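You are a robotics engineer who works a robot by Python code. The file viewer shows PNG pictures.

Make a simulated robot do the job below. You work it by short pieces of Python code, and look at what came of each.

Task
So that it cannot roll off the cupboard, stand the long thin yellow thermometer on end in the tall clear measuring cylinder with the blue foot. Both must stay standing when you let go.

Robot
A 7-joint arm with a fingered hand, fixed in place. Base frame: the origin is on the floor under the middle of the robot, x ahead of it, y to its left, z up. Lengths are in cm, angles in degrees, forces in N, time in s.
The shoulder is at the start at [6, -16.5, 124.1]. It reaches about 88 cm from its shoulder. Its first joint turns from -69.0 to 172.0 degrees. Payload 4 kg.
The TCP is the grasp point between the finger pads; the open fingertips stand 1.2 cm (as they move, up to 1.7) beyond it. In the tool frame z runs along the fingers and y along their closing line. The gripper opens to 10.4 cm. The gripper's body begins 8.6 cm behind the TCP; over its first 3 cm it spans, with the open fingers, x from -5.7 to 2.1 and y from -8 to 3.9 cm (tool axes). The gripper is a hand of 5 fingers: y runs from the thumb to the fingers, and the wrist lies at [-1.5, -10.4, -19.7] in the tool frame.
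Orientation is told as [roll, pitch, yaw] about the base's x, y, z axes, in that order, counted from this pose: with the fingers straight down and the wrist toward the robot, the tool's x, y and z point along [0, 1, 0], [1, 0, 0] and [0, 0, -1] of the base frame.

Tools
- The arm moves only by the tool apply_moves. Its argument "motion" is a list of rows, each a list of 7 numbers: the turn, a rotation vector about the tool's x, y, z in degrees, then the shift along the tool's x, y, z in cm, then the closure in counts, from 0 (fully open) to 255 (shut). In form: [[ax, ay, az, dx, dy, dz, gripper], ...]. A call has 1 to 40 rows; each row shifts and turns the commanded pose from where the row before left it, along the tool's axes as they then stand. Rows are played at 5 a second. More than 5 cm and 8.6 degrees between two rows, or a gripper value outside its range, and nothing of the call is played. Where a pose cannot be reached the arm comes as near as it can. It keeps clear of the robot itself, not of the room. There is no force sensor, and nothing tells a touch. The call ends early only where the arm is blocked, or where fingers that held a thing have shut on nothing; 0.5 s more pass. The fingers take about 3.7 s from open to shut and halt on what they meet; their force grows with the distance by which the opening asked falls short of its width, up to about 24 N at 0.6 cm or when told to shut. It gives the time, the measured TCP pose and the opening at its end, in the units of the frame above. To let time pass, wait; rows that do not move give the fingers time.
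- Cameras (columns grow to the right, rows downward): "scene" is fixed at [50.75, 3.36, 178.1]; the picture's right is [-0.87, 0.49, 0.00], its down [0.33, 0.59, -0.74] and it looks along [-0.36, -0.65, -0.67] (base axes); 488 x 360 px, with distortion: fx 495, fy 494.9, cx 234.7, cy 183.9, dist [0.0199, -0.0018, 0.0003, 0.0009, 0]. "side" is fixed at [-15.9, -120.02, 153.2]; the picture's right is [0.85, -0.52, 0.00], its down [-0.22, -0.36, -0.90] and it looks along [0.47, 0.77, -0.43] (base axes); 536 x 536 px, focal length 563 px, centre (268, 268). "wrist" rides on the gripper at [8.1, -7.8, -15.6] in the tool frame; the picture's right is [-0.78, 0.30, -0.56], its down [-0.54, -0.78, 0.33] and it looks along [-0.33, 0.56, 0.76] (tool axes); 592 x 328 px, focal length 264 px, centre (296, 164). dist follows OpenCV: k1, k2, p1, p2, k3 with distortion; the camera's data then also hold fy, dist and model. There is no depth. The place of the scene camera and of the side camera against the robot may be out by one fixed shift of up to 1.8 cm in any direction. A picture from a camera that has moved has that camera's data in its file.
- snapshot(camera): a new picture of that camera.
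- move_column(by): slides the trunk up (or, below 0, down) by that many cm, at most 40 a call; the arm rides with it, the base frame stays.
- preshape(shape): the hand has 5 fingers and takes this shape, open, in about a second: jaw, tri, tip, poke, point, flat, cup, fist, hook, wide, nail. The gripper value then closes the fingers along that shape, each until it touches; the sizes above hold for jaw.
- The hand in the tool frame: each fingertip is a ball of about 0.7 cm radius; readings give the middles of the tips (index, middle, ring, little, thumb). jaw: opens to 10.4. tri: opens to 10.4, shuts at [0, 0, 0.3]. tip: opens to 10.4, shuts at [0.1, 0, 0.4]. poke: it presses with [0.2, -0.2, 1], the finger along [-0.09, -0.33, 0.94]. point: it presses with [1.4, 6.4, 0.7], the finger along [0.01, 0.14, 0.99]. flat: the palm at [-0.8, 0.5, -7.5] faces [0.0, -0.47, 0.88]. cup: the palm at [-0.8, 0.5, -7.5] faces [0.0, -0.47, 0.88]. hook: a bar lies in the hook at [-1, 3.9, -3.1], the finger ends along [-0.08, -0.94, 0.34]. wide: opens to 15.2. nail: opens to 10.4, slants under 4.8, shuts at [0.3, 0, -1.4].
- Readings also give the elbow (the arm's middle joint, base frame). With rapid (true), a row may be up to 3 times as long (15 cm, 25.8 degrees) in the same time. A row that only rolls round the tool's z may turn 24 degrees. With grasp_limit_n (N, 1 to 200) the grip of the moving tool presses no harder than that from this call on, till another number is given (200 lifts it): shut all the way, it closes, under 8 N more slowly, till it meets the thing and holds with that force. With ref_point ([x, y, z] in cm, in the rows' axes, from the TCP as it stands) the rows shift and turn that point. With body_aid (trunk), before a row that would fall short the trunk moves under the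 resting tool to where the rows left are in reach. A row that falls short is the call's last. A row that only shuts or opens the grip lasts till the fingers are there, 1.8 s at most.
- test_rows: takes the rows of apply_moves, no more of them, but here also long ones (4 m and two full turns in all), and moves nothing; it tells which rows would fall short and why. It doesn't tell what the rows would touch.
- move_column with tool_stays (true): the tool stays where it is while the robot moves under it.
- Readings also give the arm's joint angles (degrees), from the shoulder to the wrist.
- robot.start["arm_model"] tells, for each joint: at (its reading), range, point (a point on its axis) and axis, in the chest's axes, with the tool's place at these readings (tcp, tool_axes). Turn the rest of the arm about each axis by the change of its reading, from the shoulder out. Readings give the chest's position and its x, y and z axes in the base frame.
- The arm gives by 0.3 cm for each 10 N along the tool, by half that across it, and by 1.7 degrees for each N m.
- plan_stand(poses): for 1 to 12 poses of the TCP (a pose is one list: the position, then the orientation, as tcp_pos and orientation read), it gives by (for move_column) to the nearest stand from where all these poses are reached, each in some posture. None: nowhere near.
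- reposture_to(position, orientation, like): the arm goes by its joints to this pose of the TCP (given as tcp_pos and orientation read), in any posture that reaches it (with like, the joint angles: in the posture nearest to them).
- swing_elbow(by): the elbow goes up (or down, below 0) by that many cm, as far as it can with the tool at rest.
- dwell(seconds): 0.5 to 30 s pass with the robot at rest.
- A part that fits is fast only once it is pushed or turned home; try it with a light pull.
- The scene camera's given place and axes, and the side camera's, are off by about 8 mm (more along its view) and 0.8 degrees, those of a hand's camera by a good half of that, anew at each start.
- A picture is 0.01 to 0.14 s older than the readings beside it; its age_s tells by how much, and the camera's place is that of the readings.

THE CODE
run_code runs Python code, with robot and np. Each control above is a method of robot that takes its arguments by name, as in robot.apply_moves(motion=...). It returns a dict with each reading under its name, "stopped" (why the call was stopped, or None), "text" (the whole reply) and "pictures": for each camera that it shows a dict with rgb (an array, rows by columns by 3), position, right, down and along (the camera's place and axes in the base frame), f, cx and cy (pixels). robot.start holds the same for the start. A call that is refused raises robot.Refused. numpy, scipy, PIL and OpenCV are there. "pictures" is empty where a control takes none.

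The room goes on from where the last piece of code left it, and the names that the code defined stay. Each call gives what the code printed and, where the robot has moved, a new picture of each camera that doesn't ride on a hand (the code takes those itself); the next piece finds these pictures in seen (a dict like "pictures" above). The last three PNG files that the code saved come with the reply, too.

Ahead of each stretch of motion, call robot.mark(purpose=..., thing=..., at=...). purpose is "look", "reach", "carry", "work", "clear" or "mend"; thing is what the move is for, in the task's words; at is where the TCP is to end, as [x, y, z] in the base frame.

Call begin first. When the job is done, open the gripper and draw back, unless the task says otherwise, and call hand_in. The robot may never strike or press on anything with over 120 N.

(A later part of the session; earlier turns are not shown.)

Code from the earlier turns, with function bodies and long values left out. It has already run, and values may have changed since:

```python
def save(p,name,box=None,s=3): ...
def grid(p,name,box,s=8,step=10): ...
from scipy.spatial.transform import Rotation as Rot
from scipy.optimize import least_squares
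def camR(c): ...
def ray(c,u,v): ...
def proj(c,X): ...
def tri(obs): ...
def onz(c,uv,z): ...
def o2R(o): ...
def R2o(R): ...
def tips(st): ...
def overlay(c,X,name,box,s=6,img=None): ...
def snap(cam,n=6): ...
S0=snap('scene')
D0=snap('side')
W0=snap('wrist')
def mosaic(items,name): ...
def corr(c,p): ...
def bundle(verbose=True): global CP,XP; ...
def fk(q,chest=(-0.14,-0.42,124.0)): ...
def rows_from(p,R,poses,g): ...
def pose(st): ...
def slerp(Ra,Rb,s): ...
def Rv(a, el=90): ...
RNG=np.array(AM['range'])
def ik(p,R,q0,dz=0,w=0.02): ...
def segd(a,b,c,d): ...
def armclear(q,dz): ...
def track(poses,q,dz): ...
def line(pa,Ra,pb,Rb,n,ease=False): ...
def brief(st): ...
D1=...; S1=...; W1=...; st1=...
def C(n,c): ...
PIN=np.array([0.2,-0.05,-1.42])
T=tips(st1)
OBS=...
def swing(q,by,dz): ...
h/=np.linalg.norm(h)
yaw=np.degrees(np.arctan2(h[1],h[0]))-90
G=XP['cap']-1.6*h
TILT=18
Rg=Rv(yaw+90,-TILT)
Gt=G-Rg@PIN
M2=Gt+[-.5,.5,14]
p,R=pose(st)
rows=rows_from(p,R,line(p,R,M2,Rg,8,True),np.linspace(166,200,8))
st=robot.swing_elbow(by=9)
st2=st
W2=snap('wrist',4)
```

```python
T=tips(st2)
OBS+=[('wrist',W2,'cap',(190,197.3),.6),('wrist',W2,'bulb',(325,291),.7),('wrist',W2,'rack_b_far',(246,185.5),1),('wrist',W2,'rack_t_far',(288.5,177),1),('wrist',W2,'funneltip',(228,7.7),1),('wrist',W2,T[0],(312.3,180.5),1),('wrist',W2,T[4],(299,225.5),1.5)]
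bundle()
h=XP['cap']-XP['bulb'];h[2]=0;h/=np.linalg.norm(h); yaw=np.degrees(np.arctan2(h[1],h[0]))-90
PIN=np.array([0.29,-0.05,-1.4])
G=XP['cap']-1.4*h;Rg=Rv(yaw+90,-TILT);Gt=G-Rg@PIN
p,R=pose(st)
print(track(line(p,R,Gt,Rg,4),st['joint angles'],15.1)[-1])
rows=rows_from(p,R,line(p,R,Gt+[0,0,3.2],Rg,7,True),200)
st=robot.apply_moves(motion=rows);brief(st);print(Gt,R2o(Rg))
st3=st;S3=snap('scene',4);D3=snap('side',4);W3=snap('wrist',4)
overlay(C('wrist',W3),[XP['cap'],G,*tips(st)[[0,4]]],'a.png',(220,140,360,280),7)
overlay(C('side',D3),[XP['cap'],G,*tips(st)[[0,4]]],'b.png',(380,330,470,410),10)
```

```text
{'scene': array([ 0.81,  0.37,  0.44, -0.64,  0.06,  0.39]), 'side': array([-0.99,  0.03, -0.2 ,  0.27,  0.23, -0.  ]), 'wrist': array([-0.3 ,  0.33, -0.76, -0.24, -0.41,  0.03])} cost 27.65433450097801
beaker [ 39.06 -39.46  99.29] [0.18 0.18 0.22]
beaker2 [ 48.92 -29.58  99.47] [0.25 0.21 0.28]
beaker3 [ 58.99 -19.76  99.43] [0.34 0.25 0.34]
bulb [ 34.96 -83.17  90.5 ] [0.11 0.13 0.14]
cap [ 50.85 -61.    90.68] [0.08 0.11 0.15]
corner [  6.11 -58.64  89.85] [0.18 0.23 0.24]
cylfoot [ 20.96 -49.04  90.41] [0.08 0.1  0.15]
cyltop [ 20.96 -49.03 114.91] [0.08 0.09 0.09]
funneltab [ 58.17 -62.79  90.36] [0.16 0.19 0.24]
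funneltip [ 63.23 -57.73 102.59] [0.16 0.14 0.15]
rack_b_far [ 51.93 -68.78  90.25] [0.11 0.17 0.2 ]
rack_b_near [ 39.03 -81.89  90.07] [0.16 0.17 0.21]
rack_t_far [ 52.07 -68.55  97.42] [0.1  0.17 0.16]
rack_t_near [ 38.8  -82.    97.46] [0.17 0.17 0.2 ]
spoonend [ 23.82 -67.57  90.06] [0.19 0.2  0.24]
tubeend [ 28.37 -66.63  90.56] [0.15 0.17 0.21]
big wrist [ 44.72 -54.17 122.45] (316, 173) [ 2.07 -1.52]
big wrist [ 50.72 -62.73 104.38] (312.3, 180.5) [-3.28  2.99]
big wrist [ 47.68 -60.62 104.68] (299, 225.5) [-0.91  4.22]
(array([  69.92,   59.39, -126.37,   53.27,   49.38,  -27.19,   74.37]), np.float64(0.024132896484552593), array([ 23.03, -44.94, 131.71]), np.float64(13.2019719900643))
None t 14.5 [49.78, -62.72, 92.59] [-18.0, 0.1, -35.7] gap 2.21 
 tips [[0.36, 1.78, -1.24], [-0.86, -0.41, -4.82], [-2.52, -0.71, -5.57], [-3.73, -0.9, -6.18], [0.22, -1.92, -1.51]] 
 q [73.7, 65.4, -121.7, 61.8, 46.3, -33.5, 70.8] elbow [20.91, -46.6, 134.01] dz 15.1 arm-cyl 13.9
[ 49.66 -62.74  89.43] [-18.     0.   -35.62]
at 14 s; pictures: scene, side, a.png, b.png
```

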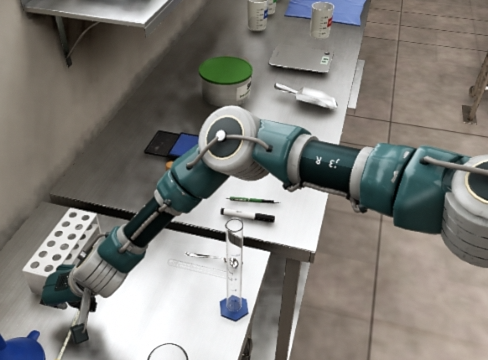

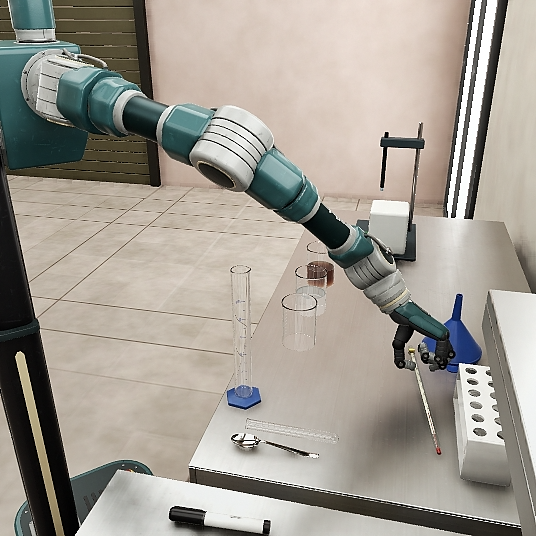

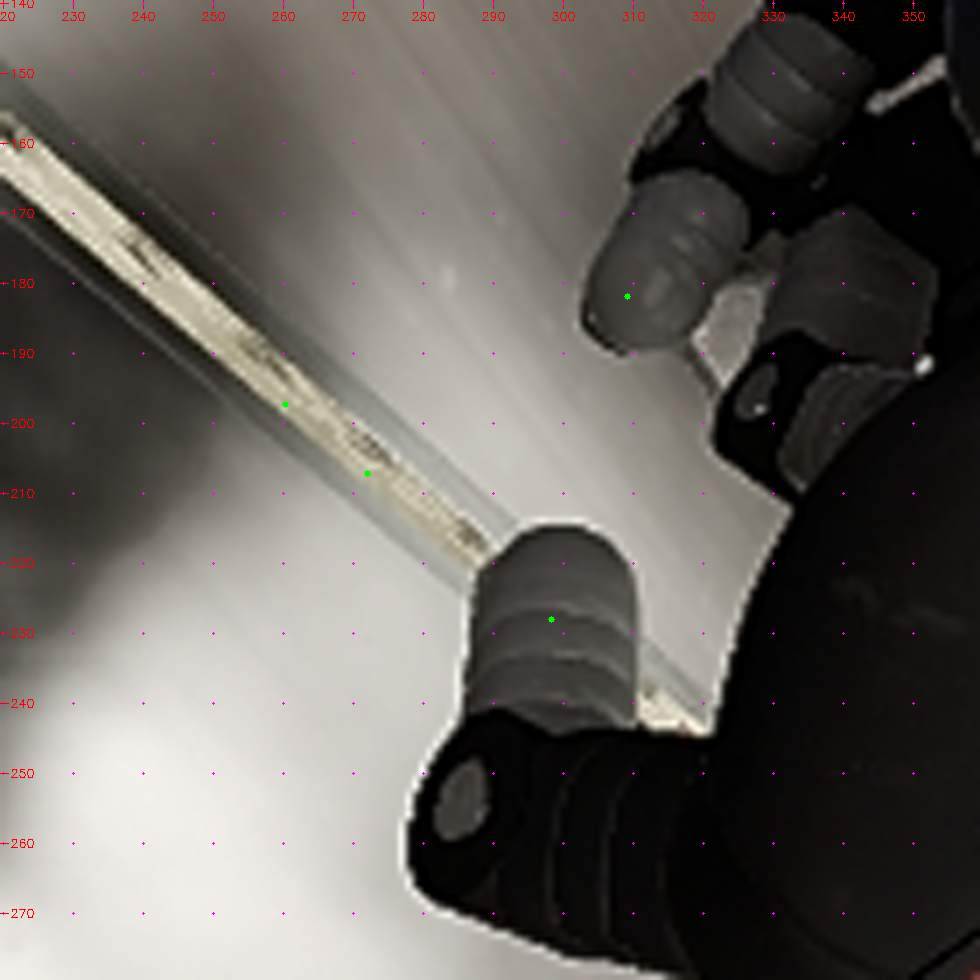

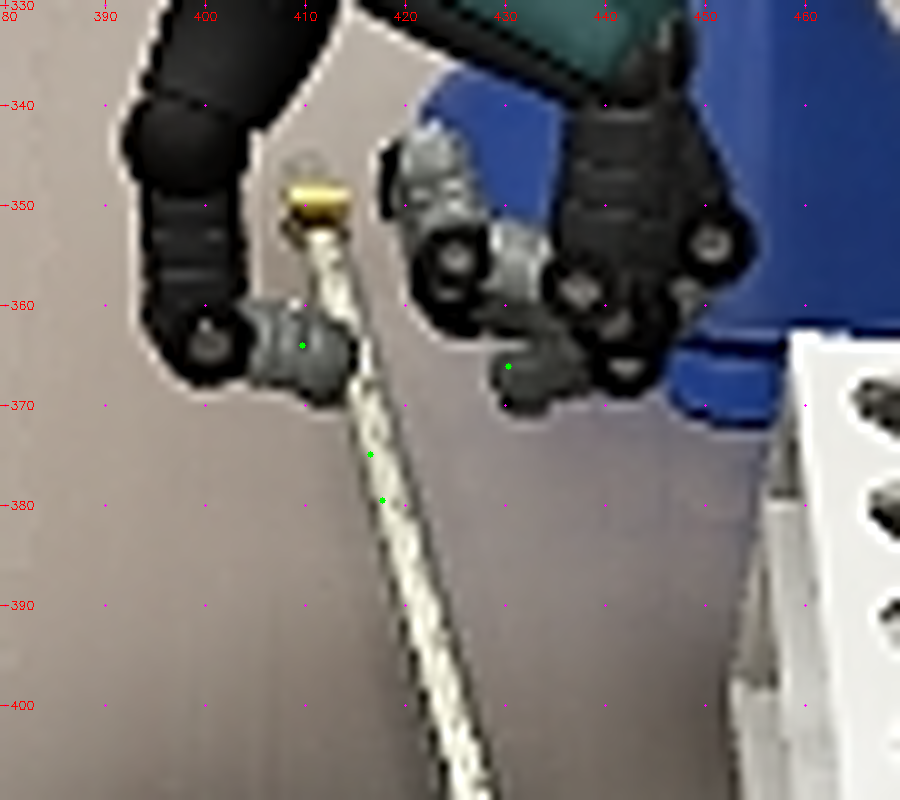

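```python
S4=snap('scene',4);D4=snap('side',4);W4=snap('wrist',4)
grid(W4,'a.png',(0,0,420,328),3,20)
mosaic([(D3,(395,335,425,365),13),(D4,(395,335,425,365),13),(D4,(422,435,452,465),13),(W4,(135,85,185,135),8)],'b.png')
df=lambda a,b:np.clip(np.abs(a['rgb'].astype(int)-b['rgb'])*3,0,255).astype(np.uint8)
save(np.hstack([df(D4,D0),np.pad(df(S4,S0),((0,176),(0,0),(0,0)))]),'c.png',s=1.5)
```

```text
at 14 s; pictures: a.png, b.png, c.png
```

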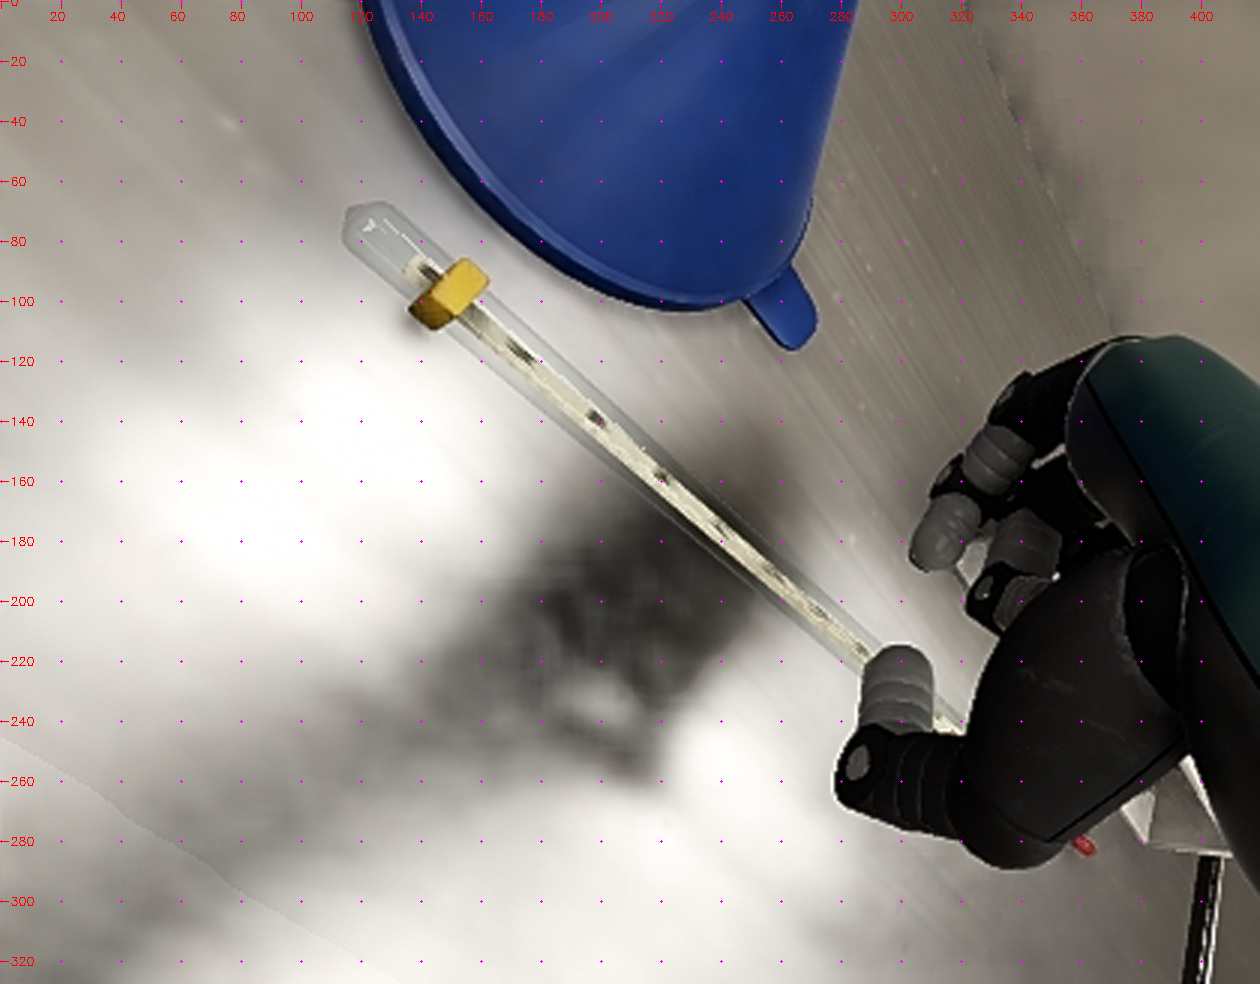

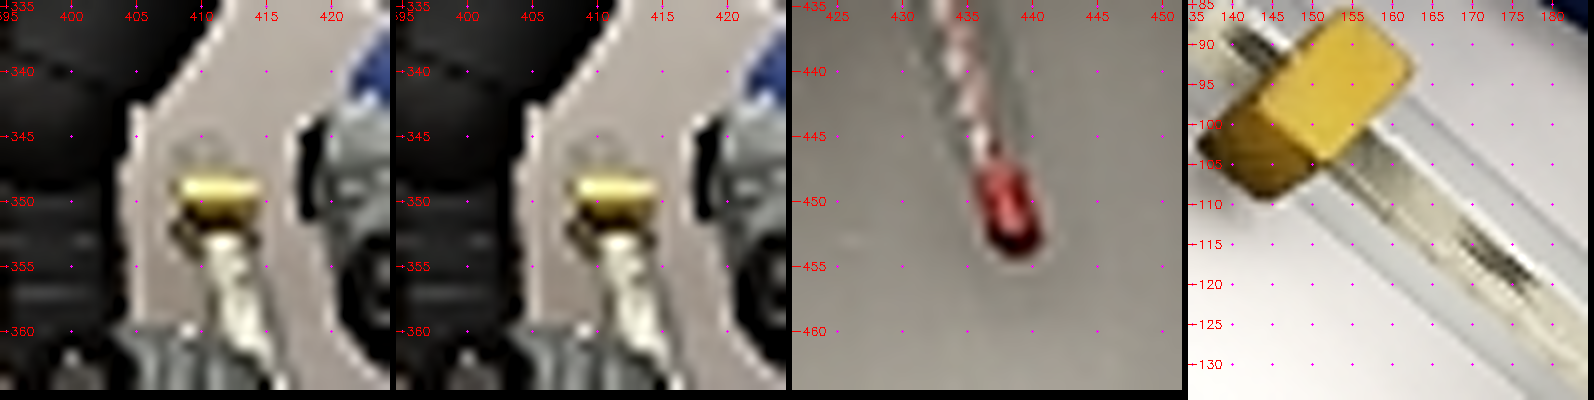

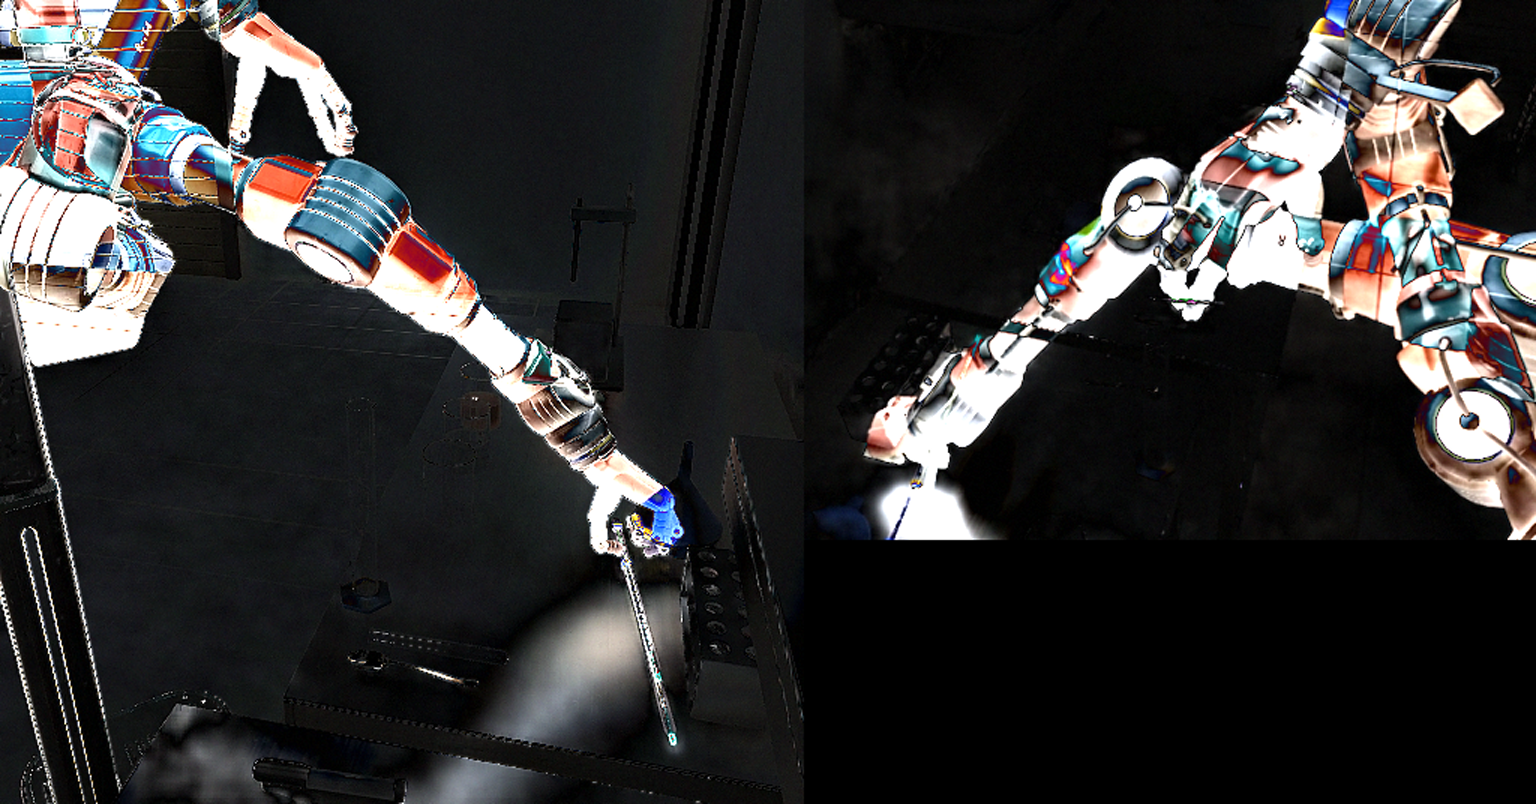

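```python
T=tips(st3)
OBS+=[('wrist',W4,'cap2',(149,97.5),.7),('side',D4,'cap2',(411.1,350.8),.5),('wrist',W4,'bulb2',(360.7,281.2),.7),('side',D4,'bulb2',(438.1,450.4),.5),('side',D4,T[4],(411,365),.6),('side',D4,T[0],(432,367),.6),('side',D4,T[3],(422.5,344.7),.8)]
bundle()
cap,bulb=XP['cap2'],XP['bulb2'];print(np.linalg.norm(cap-bulb),cap-XP['cap'])
h=cap-bulb;h[2]=0;h/=np.linalg.norm(h); yaw=np.degrees(np.arctan2(h[1],h[0]))-90;n=np.array([h[1],-h[0],0])
ZT=90.0
rim=[onz(C('wrist',W4),uv,ZT+.05) for uv in [(120.5,5),(127,27),(140,51),(160,74.5),(180,89.5),(200,99),(228,103.3)]]+[onz(C('wrist',W2),uv,ZT+.05) for uv in [(140,124.5),(163,129),(180,126)]]+[onz(C('wrist',W1),uv,ZT+.05) for uv in [(145.5,90),(152,110),(168,125),(185,129.5)]]
rim=np.array(rim);FC=XP['funneltip'][:2]
print('rim r',np.linalg.norm(rim[:,:2]-FC,axis=1),'funnel along,perp',(XP['funneltip']-cap)@h,(XP['funneltip']-cap)@n)
def onplane(c,uv,p0,nn):
    o,r=ray(c,*uv);return o+r*((p0-o)@nn)/(r@nn)
cD=C('side',D0);nn=np.r_[FC-cD['position'][:2],0];nn/=np.linalg.norm(nn)
for uv in [(451.3,319),(440,326.5),(430,333),(422,340.5),(420.7,345)]:
    X=onplane(cD,uv,XP['funneltip'],nn);print('cone r,z',np.linalg.norm(X[:2]-FC).round(2),(X[2]-ZT).round(2))
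p,R=pose(st3)
for k,uv,x in [('idxPIP',(450.7,354),0),('idxDIP',(442,366),-.3),('thumbIP',(400.3,363.8),-.6),('idxtip',(432,367),.36),('nail',(432,371),.36),('thumbIP bottom',(400.3,368),0),('thumb nail',(412,370),.2)]:
    print(k,R.T@(onplane(C('side',D4),uv,p+R[:,0]*x,R[:,0])-p))
```

```text
{'scene': array([ 0.85,  0.41,  0.54, -0.67,  0.1 ,  0.46]), 'side': array([-0.66,  0.32,  0.02,  0.07,  0.43,  0.03]), 'wrist': array([-0.33,  0.4 , -0.83, -0.33, -0.41,  0.11])} cost 33.70335310212879
beaker [ 39.01 -39.4   99.41] [0.18 0.18 0.21]
beaker2 [ 48.81 -29.5   99.63] [0.24 0.21 0.25]
beaker3 [ 58.81 -19.69  99.64] [0.31 0.24 0.31]
bulb [ 34.99 -83.06  90.61] [0.1 0.1 0.1]
bulb2 [ 40.43 -76.2   90.11] [0.09 0.11 0.09]
cap [ 50.8  -60.87  90.81] [0.08 0.09 0.11]
cap2 [ 56.86 -53.56  89.93] [0.11 0.1  0.15]
corner [  6.19 -58.65  89.95] [0.16 0.23 0.23]
cylfoot [ 20.97 -49.02  90.53] [0.07 0.1  0.12]
cyltop [ 20.97 -49.03 114.93] [0.07 0.1  0.09]
funneltab [ 58.11 -62.63  90.51] [0.15 0.16 0.2 ]
funneltip [ 63.13 -57.59 102.67] [0.15 0.11 0.13]
rack_b_far [ 51.89 -68.62  90.38] [0.11 0.14 0.17]
rack_b_near [ 39.04 -81.75  90.19] [0.15 0.15 0.18]
rack_t_far [ 52.03 -68.42  97.5 ] [0.1  0.14 0.14]
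rack_t_near [ 38.82 -81.9   97.54] [0.16 0.15 0.18]
spoonend [ 23.86 -67.52  90.17] [0.18 0.2  0.22]
tubeend [ 28.39 -66.56  90.67] [0.14 0.16 0.19]
big wrist [ 44.72 -54.17 122.45] (316, 173) [ 2.4  -1.98]
big wrist [ 40.18 -51.52 122.61] (296, 237.5) [ 3.07 -1.76]
big wrist [ 50.72 -62.73 104.38] (312.3, 180.5) [-2.93  2.45]
big wrist [ 47.68 -60.62 104.68] (299, 225.5) [-0.53  3.37]
27.970090733603953 [ 6.05  7.31 -0.87]
rim r [5.63 5.73 5.81 5.83 5.76 5.66 5.53 5.37 5.52 5.62 5.54 5.47 5.52 5.53] funnel along,perp 0.42694559798523024 7.442214456898588
cone r,z 0.61 7.15
cone r,z 2.48 5.05
cone r,z 4.18 3.19
cone r,z 5.5 1.13
cone r,z 5.64 0.02
idxPIP [ 0.    4.97 -3.88]
idxDIP [-0.3   3.52 -1.71]
thumbIP [-0.6  -3.84 -1.86]
idxtip [ 0.36  1.94 -1.25]
nail [ 0.36  1.99 -0.51]
thumbIP bottom [ 0.   -3.7  -0.91]
thumb nail [ 0.2  -1.58 -0.57]
at 14 s; pictures: none, as the robot has not moved
```

```python
OB_new=[o for o in OBS if isinstance(o[2],str) and o[2] in('cap2','bulb2')]
OBS=[o for o in OBS if not(isinstance(o[2],str) and o[2] in('cap2','bulb2'))]
bundle(False);print(CP,XP['cap'],XP['bulb'])
for o in OB_new:
    X=onz(C(o[0],o[1]),o[3],XP[o[2][:-1]][2]);print(o[0],o[2],X,X-XP[o[2][:-1]],o[1]['age_s'])
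print(proj(C('wrist',W4),XP['funneltab']),proj(C('wrist',W4),XP['rack_b_near']),proj(C('wrist',W4),XP['rack_b_far']))
for W,s in ((W0,robot.start),(W1,st1),(W2,st2),(W3,st3),(W4,st3)):
    p_,R_=pose(s);print(R_.T@(W['position']-p_),(R_.T@W['along']).round(4).tolist())
print(robot.snapshot(camera='side')['text'])
grid(S4,'a.png',(20,280,120,360),8)
```

```text
{'scene': array([ 0.83,  0.42,  0.52, -0.68,  0.08,  0.48]), 'side': array([-0.54,  0.25,  0.01,  0.1 ,  0.51, -0.01]), 'wrist': array([-0.3 ,  0.36, -0.81, -0.28, -0.36,  0.15])} [ 50.79 -60.87  90.8 ] [ 34.98 -83.05  90.6 ]
wrist cap2 [ 56.54 -53.23  90.8 ] [5.74 7.63 0.  ] 0.041
side cap2 [ 55.53 -54.49  90.8 ] [4.73 6.37 0.  ] 0.114
wrist bulb2 [ 40.8  -75.36  90.6 ] [5.82 7.69 0.  ] 0.041
side bulb2 [ 39.87 -76.53  90.6 ] [4.9  6.52 0.  ] 0.114
[267.23 108.35] [380.74 280.51] [314.83 182.71]
[  8.18  -7.8  -15.55] [-0.3368, 0.5554, 0.7603]
[  8.1   -7.83 -15.31] [-0.3333, 0.5558, 0.7616]
[  8.14  -7.54 -15.61] [-0.334, 0.5553, 0.7616]
[  8.11  -7.62 -15.53] [-0.3363, 0.5551, 0.7607]
[  8.11  -7.62 -15.53] [-0.3363, 0.5551, 0.7607]
taken
at 14 s; pictures: a.png
```

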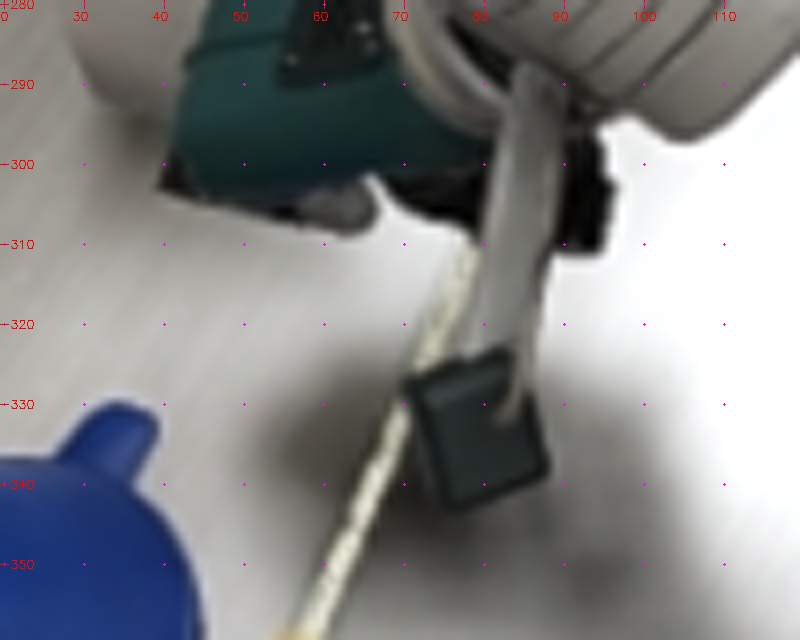

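```python
st=robot.dwell(seconds=1.0);brief(st)
st5=st;S5=snap('scene',4);D5=snap('side',4);W5=snap('wrist',4)
grid(W5,'a.png',(0,0,420,328),3,20)
grid(D5,'b.png',(370,310,490,470),6)
```

```text
None t 15.5 [49.77, -62.71, 92.6] [-18.0, 0.1, -35.6] gap 2.21 
 tips [[0.36, 1.78, -1.24], [-0.86, -0.41, -4.82], [-2.52, -0.71, -5.57], [-3.73, -0.9, -6.18], [0.22, -1.92, -1.51]] 
 q [73.7, 65.4, -121.7, 61.8, 46.2, -33.5, 70.8] elbow [20.91, -46.6, 134.01] dz 15.1 arm-cyl 13.9
at 15 s; pictures: scene, side, a.png, b.png
```

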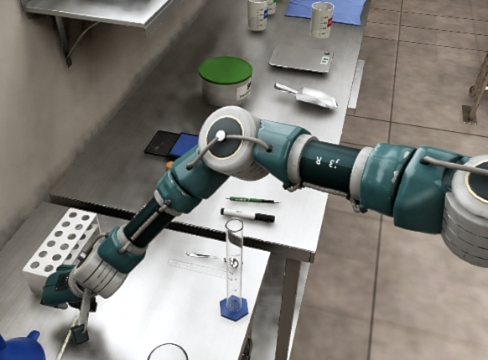

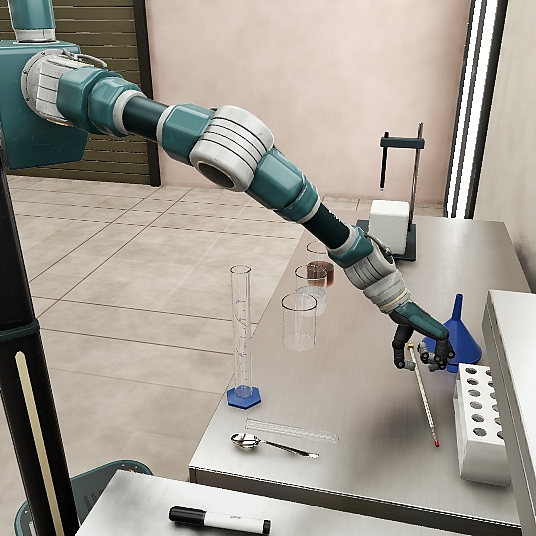

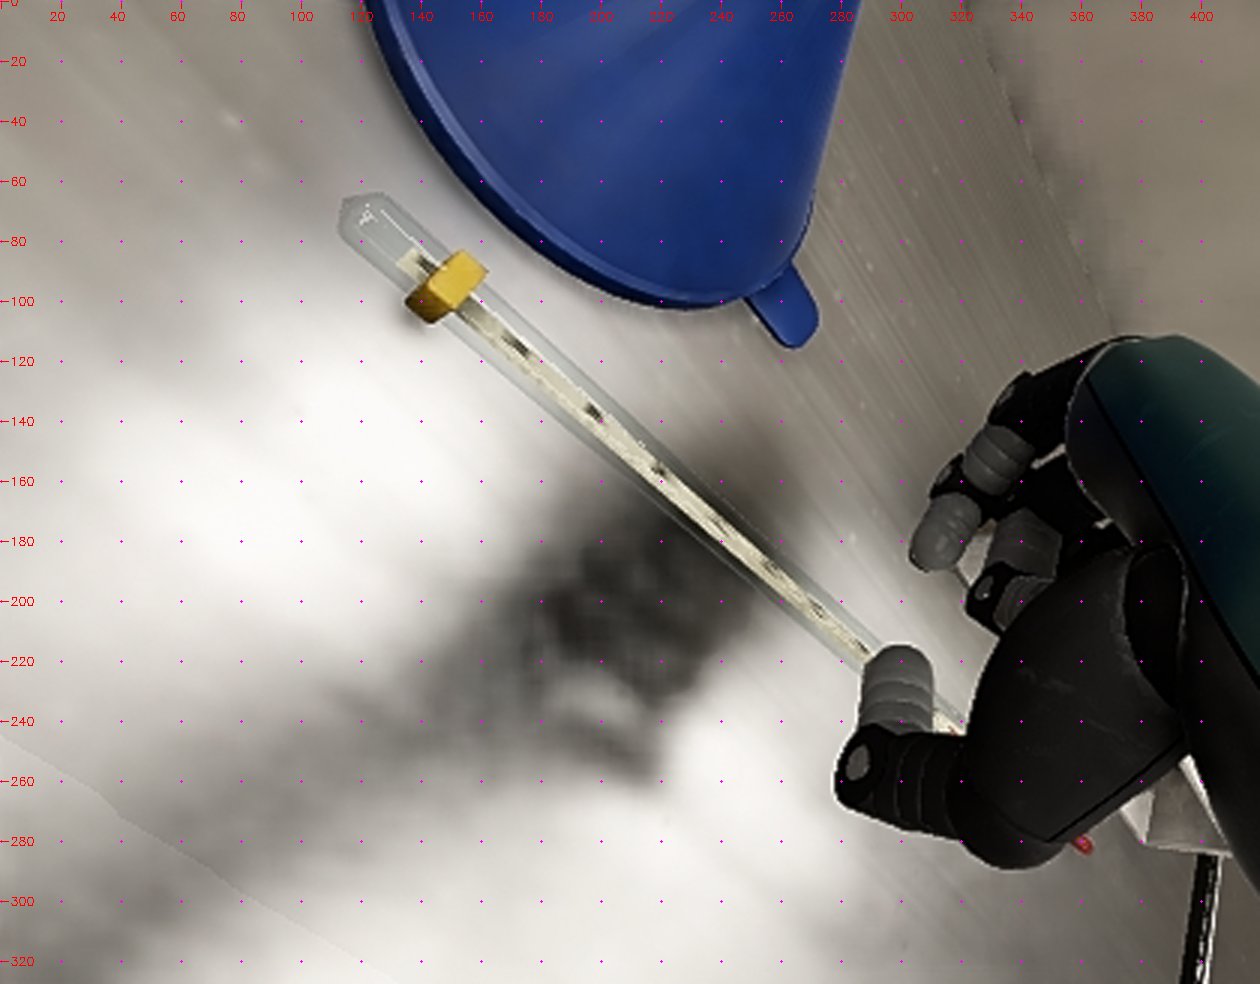

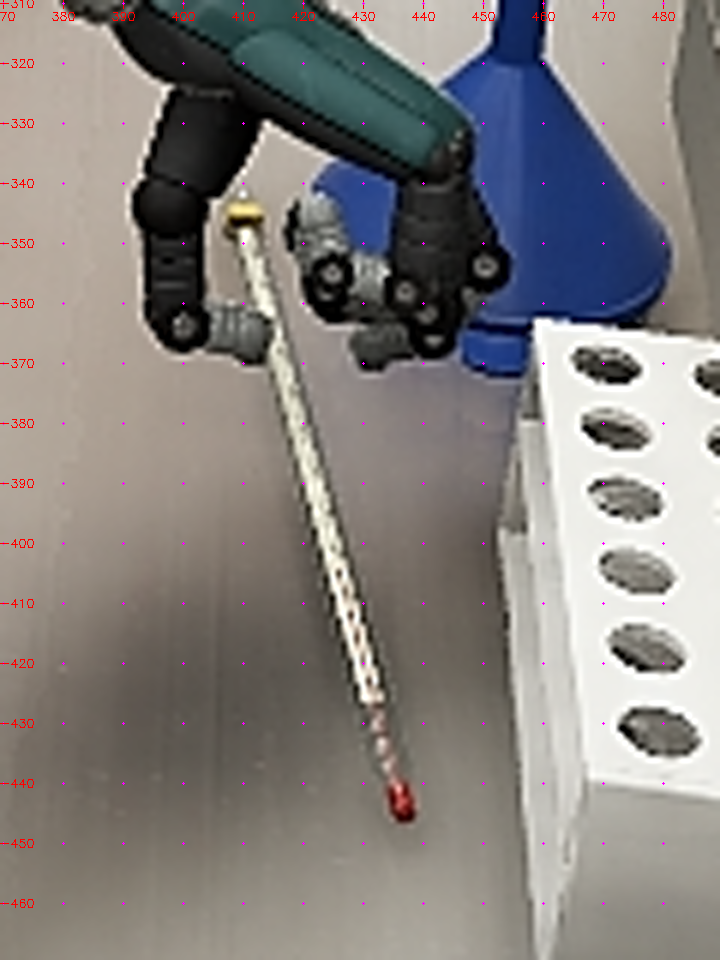

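```python
OBS+=[('wrist',W5,'cap2',(148.3,95),.7),('side',D5,'cap2',(410.1,345.9),.5),('wrist',W5,'bulb2',(360,280.3),.9),('side',D5,'bulb2',(436.3,443),.5)]
bundle(False)
cap,bulb=XP['cap2'],XP['bulb2'];print(cap,bulb,np.linalg.norm(cap-bulb))
h=cap-bulb;h[2]=0;h/=np.linalg.norm(h); yaw=np.degrees(np.arctan2(h[1],h[0]))-90;n=np.array([h[1],-h[0],0])
FC=XP['funneltip'][:2];print((XP['funneltip']-cap)@h,(XP['funneltip']-cap)@n,yaw)
prof=np.array([(5.75,0),(5.7,1.1),(4.2,3.2),(2.5,5.1),(.8,7.2),(.6,12.7)]);prof=np.vstack([np.linspace(a,b,30) for a,b in zip(prof[:-1],prof[1:])])
fing=np.array([(.36,1.8,-1.25,.7),(.4,3.5,-1.7,.8),(.6,4.95,-3.9,.9),(1,2.8,-7.8,1.1)]);fing=np.vstack([np.linspace(a,b,6) for a,b in zip(fing[:-1],fing[1:])])
def funclear(p,R):
    X=p+fing[:,:3]@R.T;rz=np.c_[np.linalg.norm(X[:,:2]-FC,axis=1),X[:,2]-ZT]
    return (np.linalg.norm(rz[:,None]-prof[None],axis=2).min(1)-fing[:,3]).min()
p,R=pose(st);pc=p+R@PIN;print('now',(pc-cap)@h,(pc-cap)@n,pc[2])
def gp(s,e,z,dy):
    R_=Rv(yaw+90+dy,-TILT);X=cap+s*h+e*n;X[2]=z;return X-R_@PIN,R_
way=[(-10.2,0,93.6,.5),(-9,0,92.9,1.2),(-7.8,-.05,92.1,2),(-6.8,-.15,91.4,2.5),(-6,-.3,91.1,3),(-5.2,-.7,91.05,3.5),(-4.4,-1.2,91.05,4),(-3.6,-1.7,91.05,4.7),(-2.8,-2.1,91.05,5.3),(-2.1,-2.3,91.05,5.8),(-1.6,-2.4,91.05,6)]
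poses=[gp(*w) for w in way]
print([round(funclear(*q),2) for q in poses])
print(track(poses,st['joint angles'],15.1)[-1])
rows=rows_from(p,R,poses,200);print(robot.test_rows(motion=rows)['text'])
```

```text
[ 56.61 -53.16  90.86] [ 40.88 -75.24  90.6 ] 27.10867673855955
0.1772877500460717 7.864085982578698 -35.46782531666803
now -11.03776152512131 -0.07490962110076457 93.84194956939592
[np.float64(5.13), np.float64(3.76), np.float64(2.35), np.float64(1.22), np.float64(0.53), np.float64(0.16), np.float64(0.01), np.float64(-0.0), np.float64(0.06), np.float64(0.11), np.float64(0.16)]
(array([  70.97,   57.63, -120.51,   64.68,   38.68,  -36.93,   78.93]), np.float64(0.001497717792373343), array([ 24.12, -44.29, 131.87]), np.float64(14.891123460162111))
every row is in reach
fingertips at the last pose, as now bent (base frame): [[55.3, -54.1, 90.9], [53.4, -53.1, 94.6], [52.5, -54.0, 95.8], [51.9, -54.8, 96.8], [52.1, -52.3, 91.1]]
at 15 s; pictures: scene, side
```

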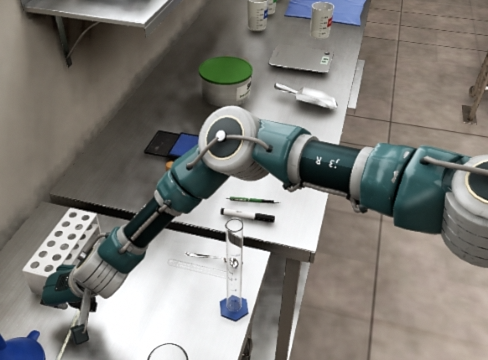

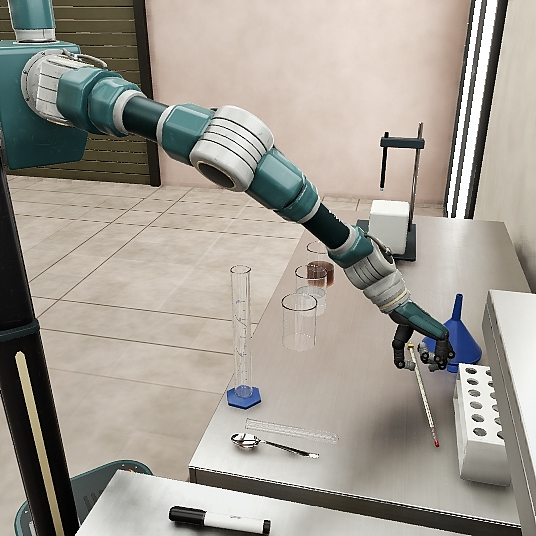

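```python
way=[(-10.2,0,93.5,.5),(-9.1,0,92.8,1.2),(-8,0,92.0,2),(-7.2,-.1,91.35,2.7),(-6.8,-.4,91.1,3.4),(-6.5,-1.0,91.1,4.5),(-6.3,-1.7,91.1,6),(-6.2,-2.4,91.1,7.3),(-6.2,-2.9,91.1,8.3)]
poses=[gp(*w) for w in way]
print([round(float(funclear(*q)),2) for q in poses])
robot.mark(purpose='reach',thing='long thin yellow thermometer',at=[float(v) for v in gp(-1.6,-2.9,90.8,8.5)[0]])
st=robot.apply_moves(motion=rows_from(p,R,poses,200));brief(st);CMD=poses[-1];print(CMD[0],R2o(CMD[1]))
st6=st;S6=snap('scene',3);D6=snap('side',3);W6=snap('wrist',3)
grid(W6,'a.png',(120,60,400,320),4,10)
grid(D6,'b.png',(370,310,490,470),7)
```

```text
[5.07, 3.78, 2.43, 1.45, 1.1, 1.12, 1.31, 1.63, 1.92]
None t 17.7 [50.45, -57.3, 89.86] [-17.9, -0.2, -27.5] gap 2.21 
 tips [[0.36, 1.78, -1.24], [-0.86, -0.41, -4.82], [-2.52, -0.71, -5.57], [-3.73, -0.9, -6.18], [0.22, -1.92, -1.51]] 
 q [70.6, 63.8, -121.2, 67.8, 33.6, -33.1, 79.7] elbow [21.23, -46.39, 132.98] dz 15.4 arm-cyl 12.7
[ 50.37 -57.18  89.86] [-18.     0.   -27.17]
at 18 s; pictures: scene, side, a.png, b.png
```

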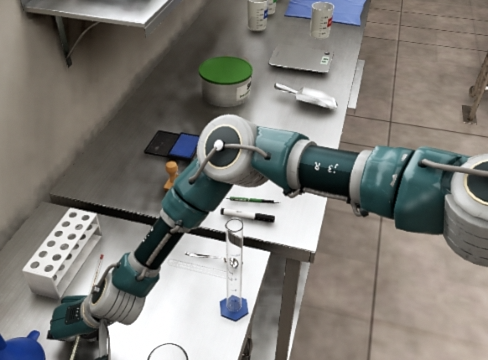

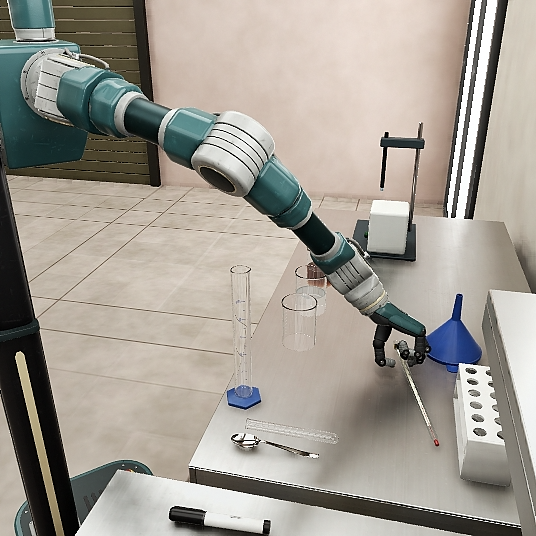

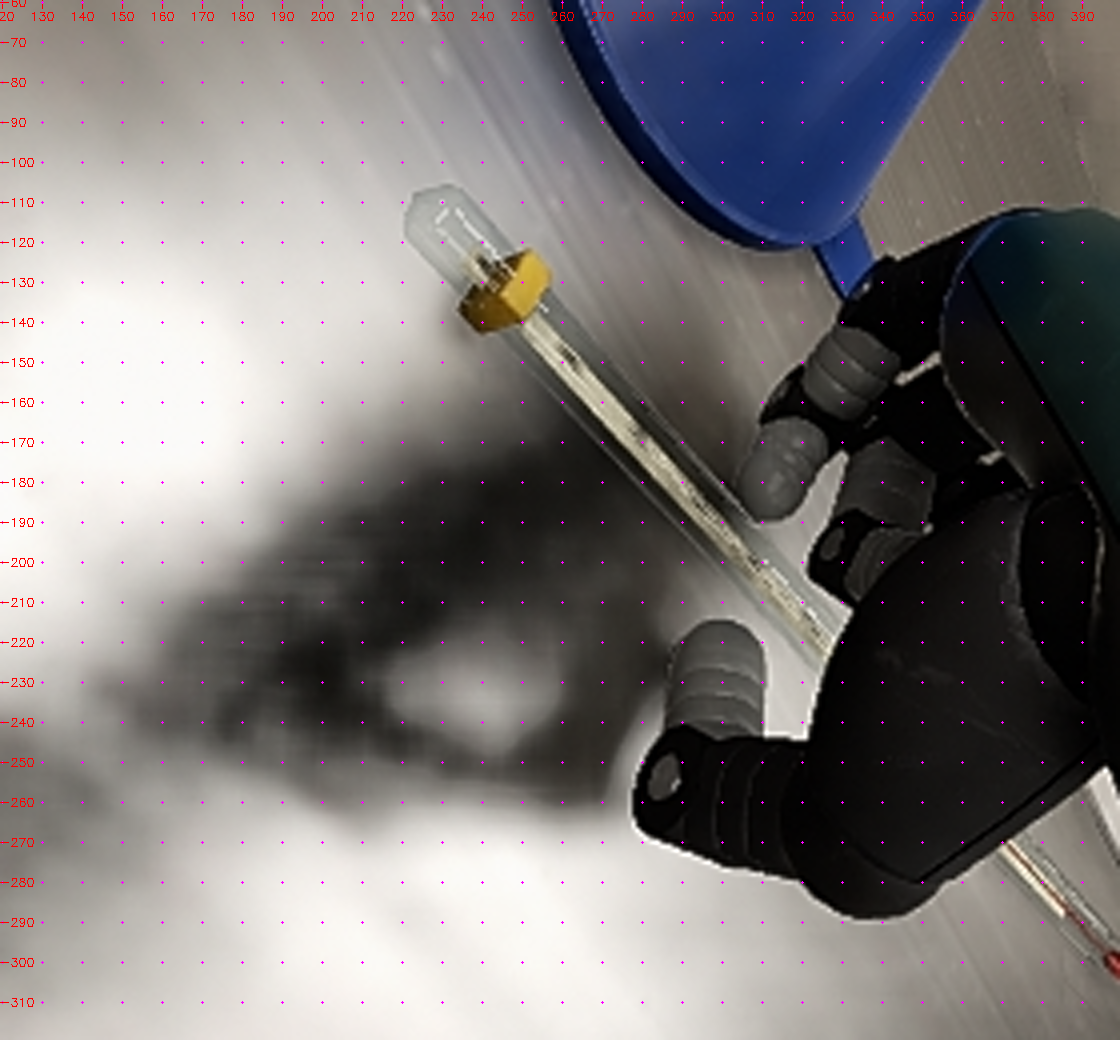

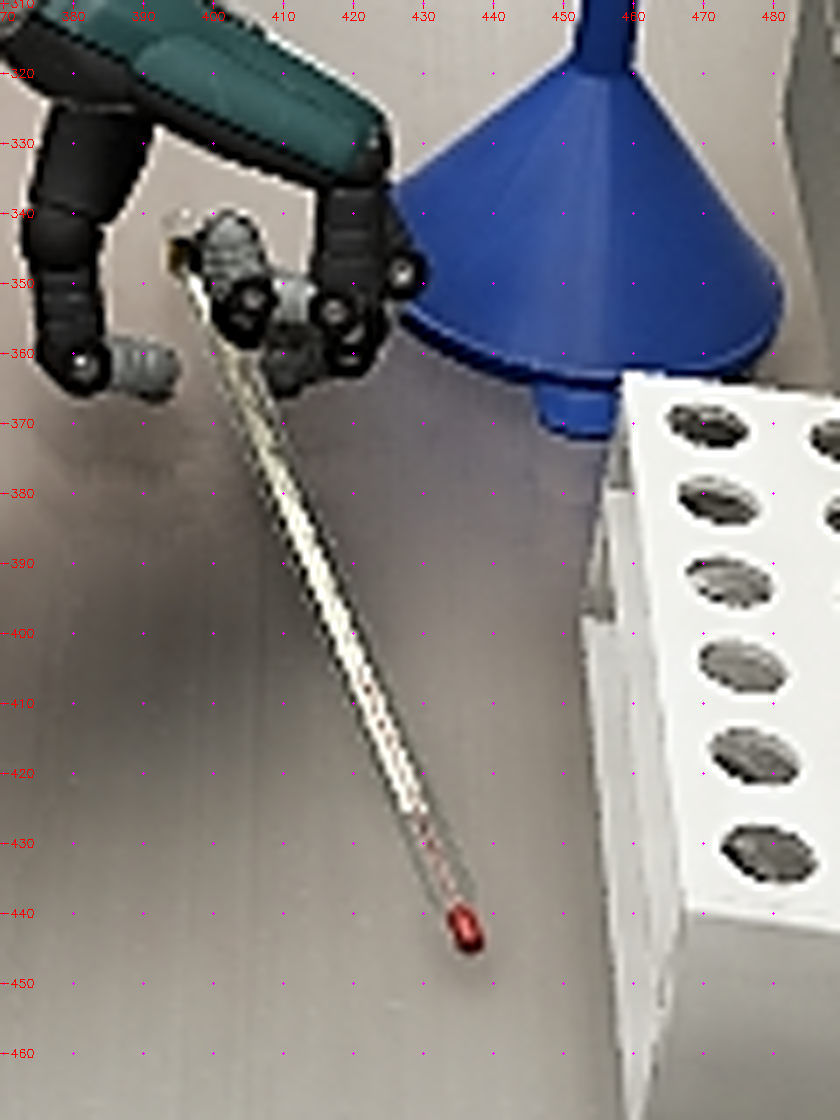

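```python
cap=onz(C('wrist',W6),(245.7,132),90.78);bulb=onz(C('side',D6),(436,442.3),90.6)
print(cap,bulb,np.linalg.norm(cap-bulb),proj(C('side',D6),cap))
h=cap-bulb;h[2]=0;h/=np.linalg.norm(h); yaw=np.degrees(np.arctan2(h[1],h[0]))-90;n=np.array([h[1],-h[0],0])
p,R=pose(st);p=(p+CMD[0])/2;R=slerp(R,CMD[1],.5);pc=p+R@PIN;print('now',(pc-cap)@h,(pc-cap)@n,pc[2],yaw)
way=[(-5.6,-.25,91.1,1.6),(-4.6,-.15,91.1,1.8),(-3.4,-.1,91.1,2),(-2.3,-.05,91.08,2),(-1.6,0,91.0,2),(-1.45,0,90.85,2),(-1.45,0,90.75,2)]
poses=[gp(*w) for w in way]
cl=[round(float(funclear(*q)),2) for q in poses];print(cl)
if min(cl)>.3:
    st=robot.apply_moves(motion=rows_from(p,R,poses,200));brief(st);CMD=poses[-1];print(CMD[0],R2o(CMD[1]))
    st7=st;D7=snap('side',3);W7=snap('wrist',3)
    grid(W7,'a.png',(240,130,380,280),7,10)
    grid(D7,'b.png',(360,310,440,390),11)
```

```text
[ 54.35 -51.53  90.78] [ 40.92 -75.1   90.6 ] 27.128460002173735 [396.07 345.56]
now -6.206565068130183 -0.680868432307537 91.10145883113772 -29.672350386322314
[1.35, 0.91, 0.57, 0.42, 0.35, 0.27, 0.21]
at 18 s; pictures: none, as the robot has not moved
```

```python
way=[(-5.6,-.35,91.1,1.6),(-4.6,-.25,91.1,1.8),(-3.4,-.25,91.1,2),(-2.3,-.25,91.08,2),(-1.6,-.25,91.0,2),(-1.45,-.25,90.85,2),(-1.45,-.25,90.75,2)]
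poses=[gp(*w) for w in way]
print([round(float(funclear(*q)),2) for q in poses])
st=robot.apply_moves(motion=rows_from(p,R,poses,200));brief(st);CMD=poses[-1];print(CMD[0],R2o(CMD[1]))
st7=st;D7=snap('side',3);W7=snap('wrist',3)
grid(W7,'a.png',(240,130,380,280),7,10)
grid(D7,'b.png',(360,310,440,390),11)
```

```text
[1.42, 0.99, 0.69, 0.58, 0.55, 0.48, 0.42]
None t 19.6 [53.16, -53.26, 89.51] [-18.2, -0.1, -28.0] gap 2.19 
 tips [[0.32, 1.81, -1.36], [-0.86, -0.41, -4.82], [-2.52, -0.71, -5.57], [-3.73, -0.9, -6.18], [0.22, -1.92, -1.51]] 
 q [71.8, 58.6, -122.1, 67.7, 35.2, -37.3, 81.6] elbow [23.9, -44.69, 132.26] dz 15.3 arm-cyl 14.8
[ 53.13 -53.32  89.51] [-18.     0.   -27.67]
at 20 s; pictures: scene, side, a.png, b.png
```

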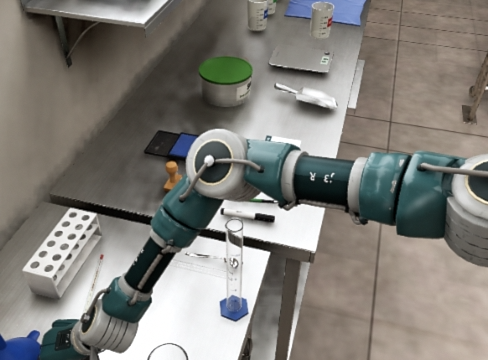

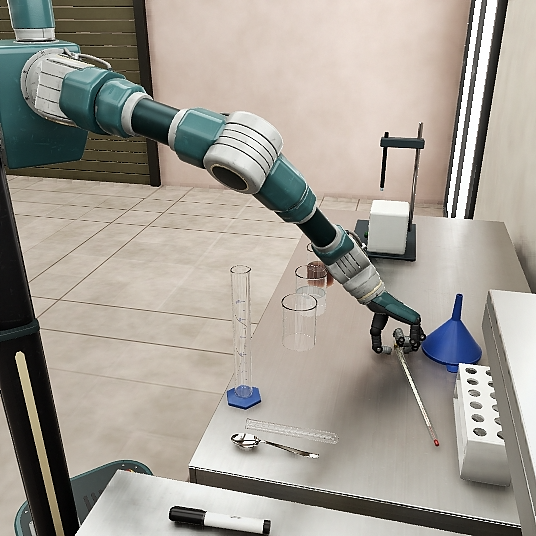

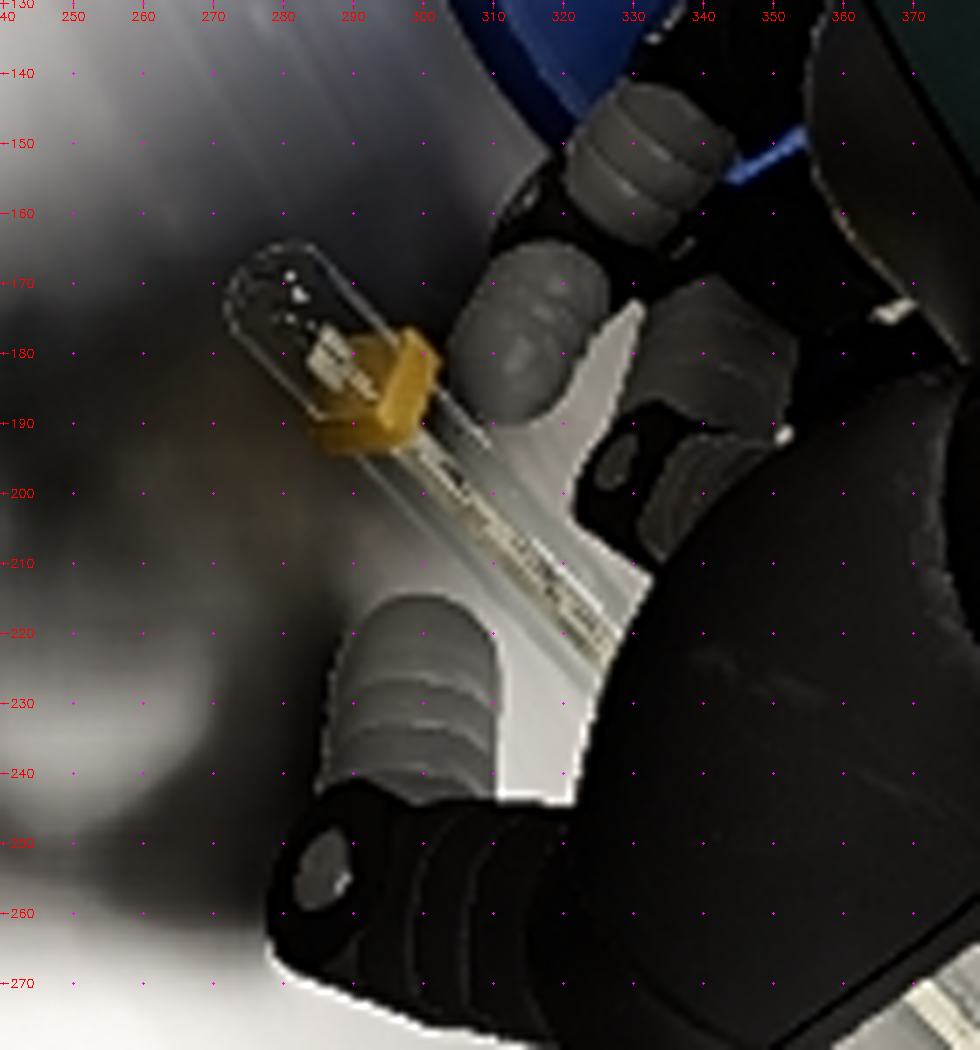

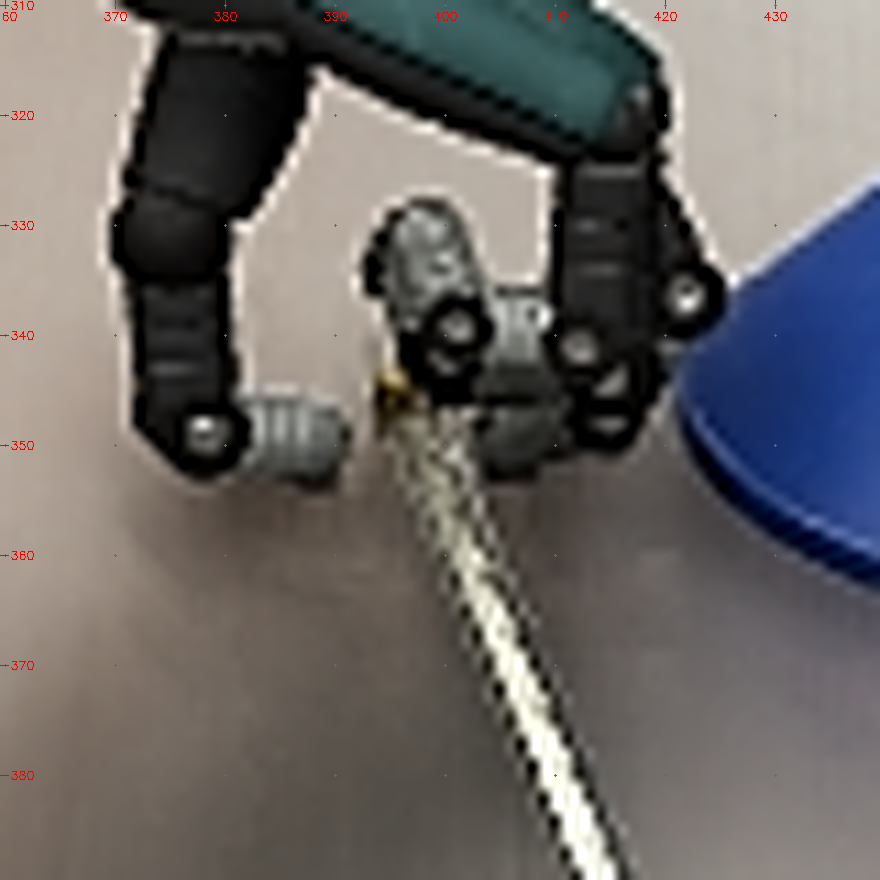

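```python
st=robot.apply_moves(motion=[[0,0,0,0,0,0,255]],grasp_limit_n=7);brief(st)
st8=st;D8=snap('side',3);W8=snap('wrist',3)
grid(W8,'a.png',(240,130,380,280),7,10)
grid(D8,'b.png',(360,310,440,390),11)
```

```text
None t 21.3 [53.15, -53.21, 89.49] [-17.9, -0.1, -27.9] gap 0.68 
 tips [[0.4, 0.93, -1.39], [-0.83, -0.43, -5.32], [-2.5, -0.72, -6.05], [-3.57, -0.74, -6.64], [0.19, -1.16, -1.57]] 
 q [71.8, 58.7, -122.0, 67.7, 35.1, -37.2, 81.7] elbow [23.83, -44.49, 132.11] dz 15.3 arm-cyl 14.8
at 21 s; pictures: scene, side, a.png, b.png
```

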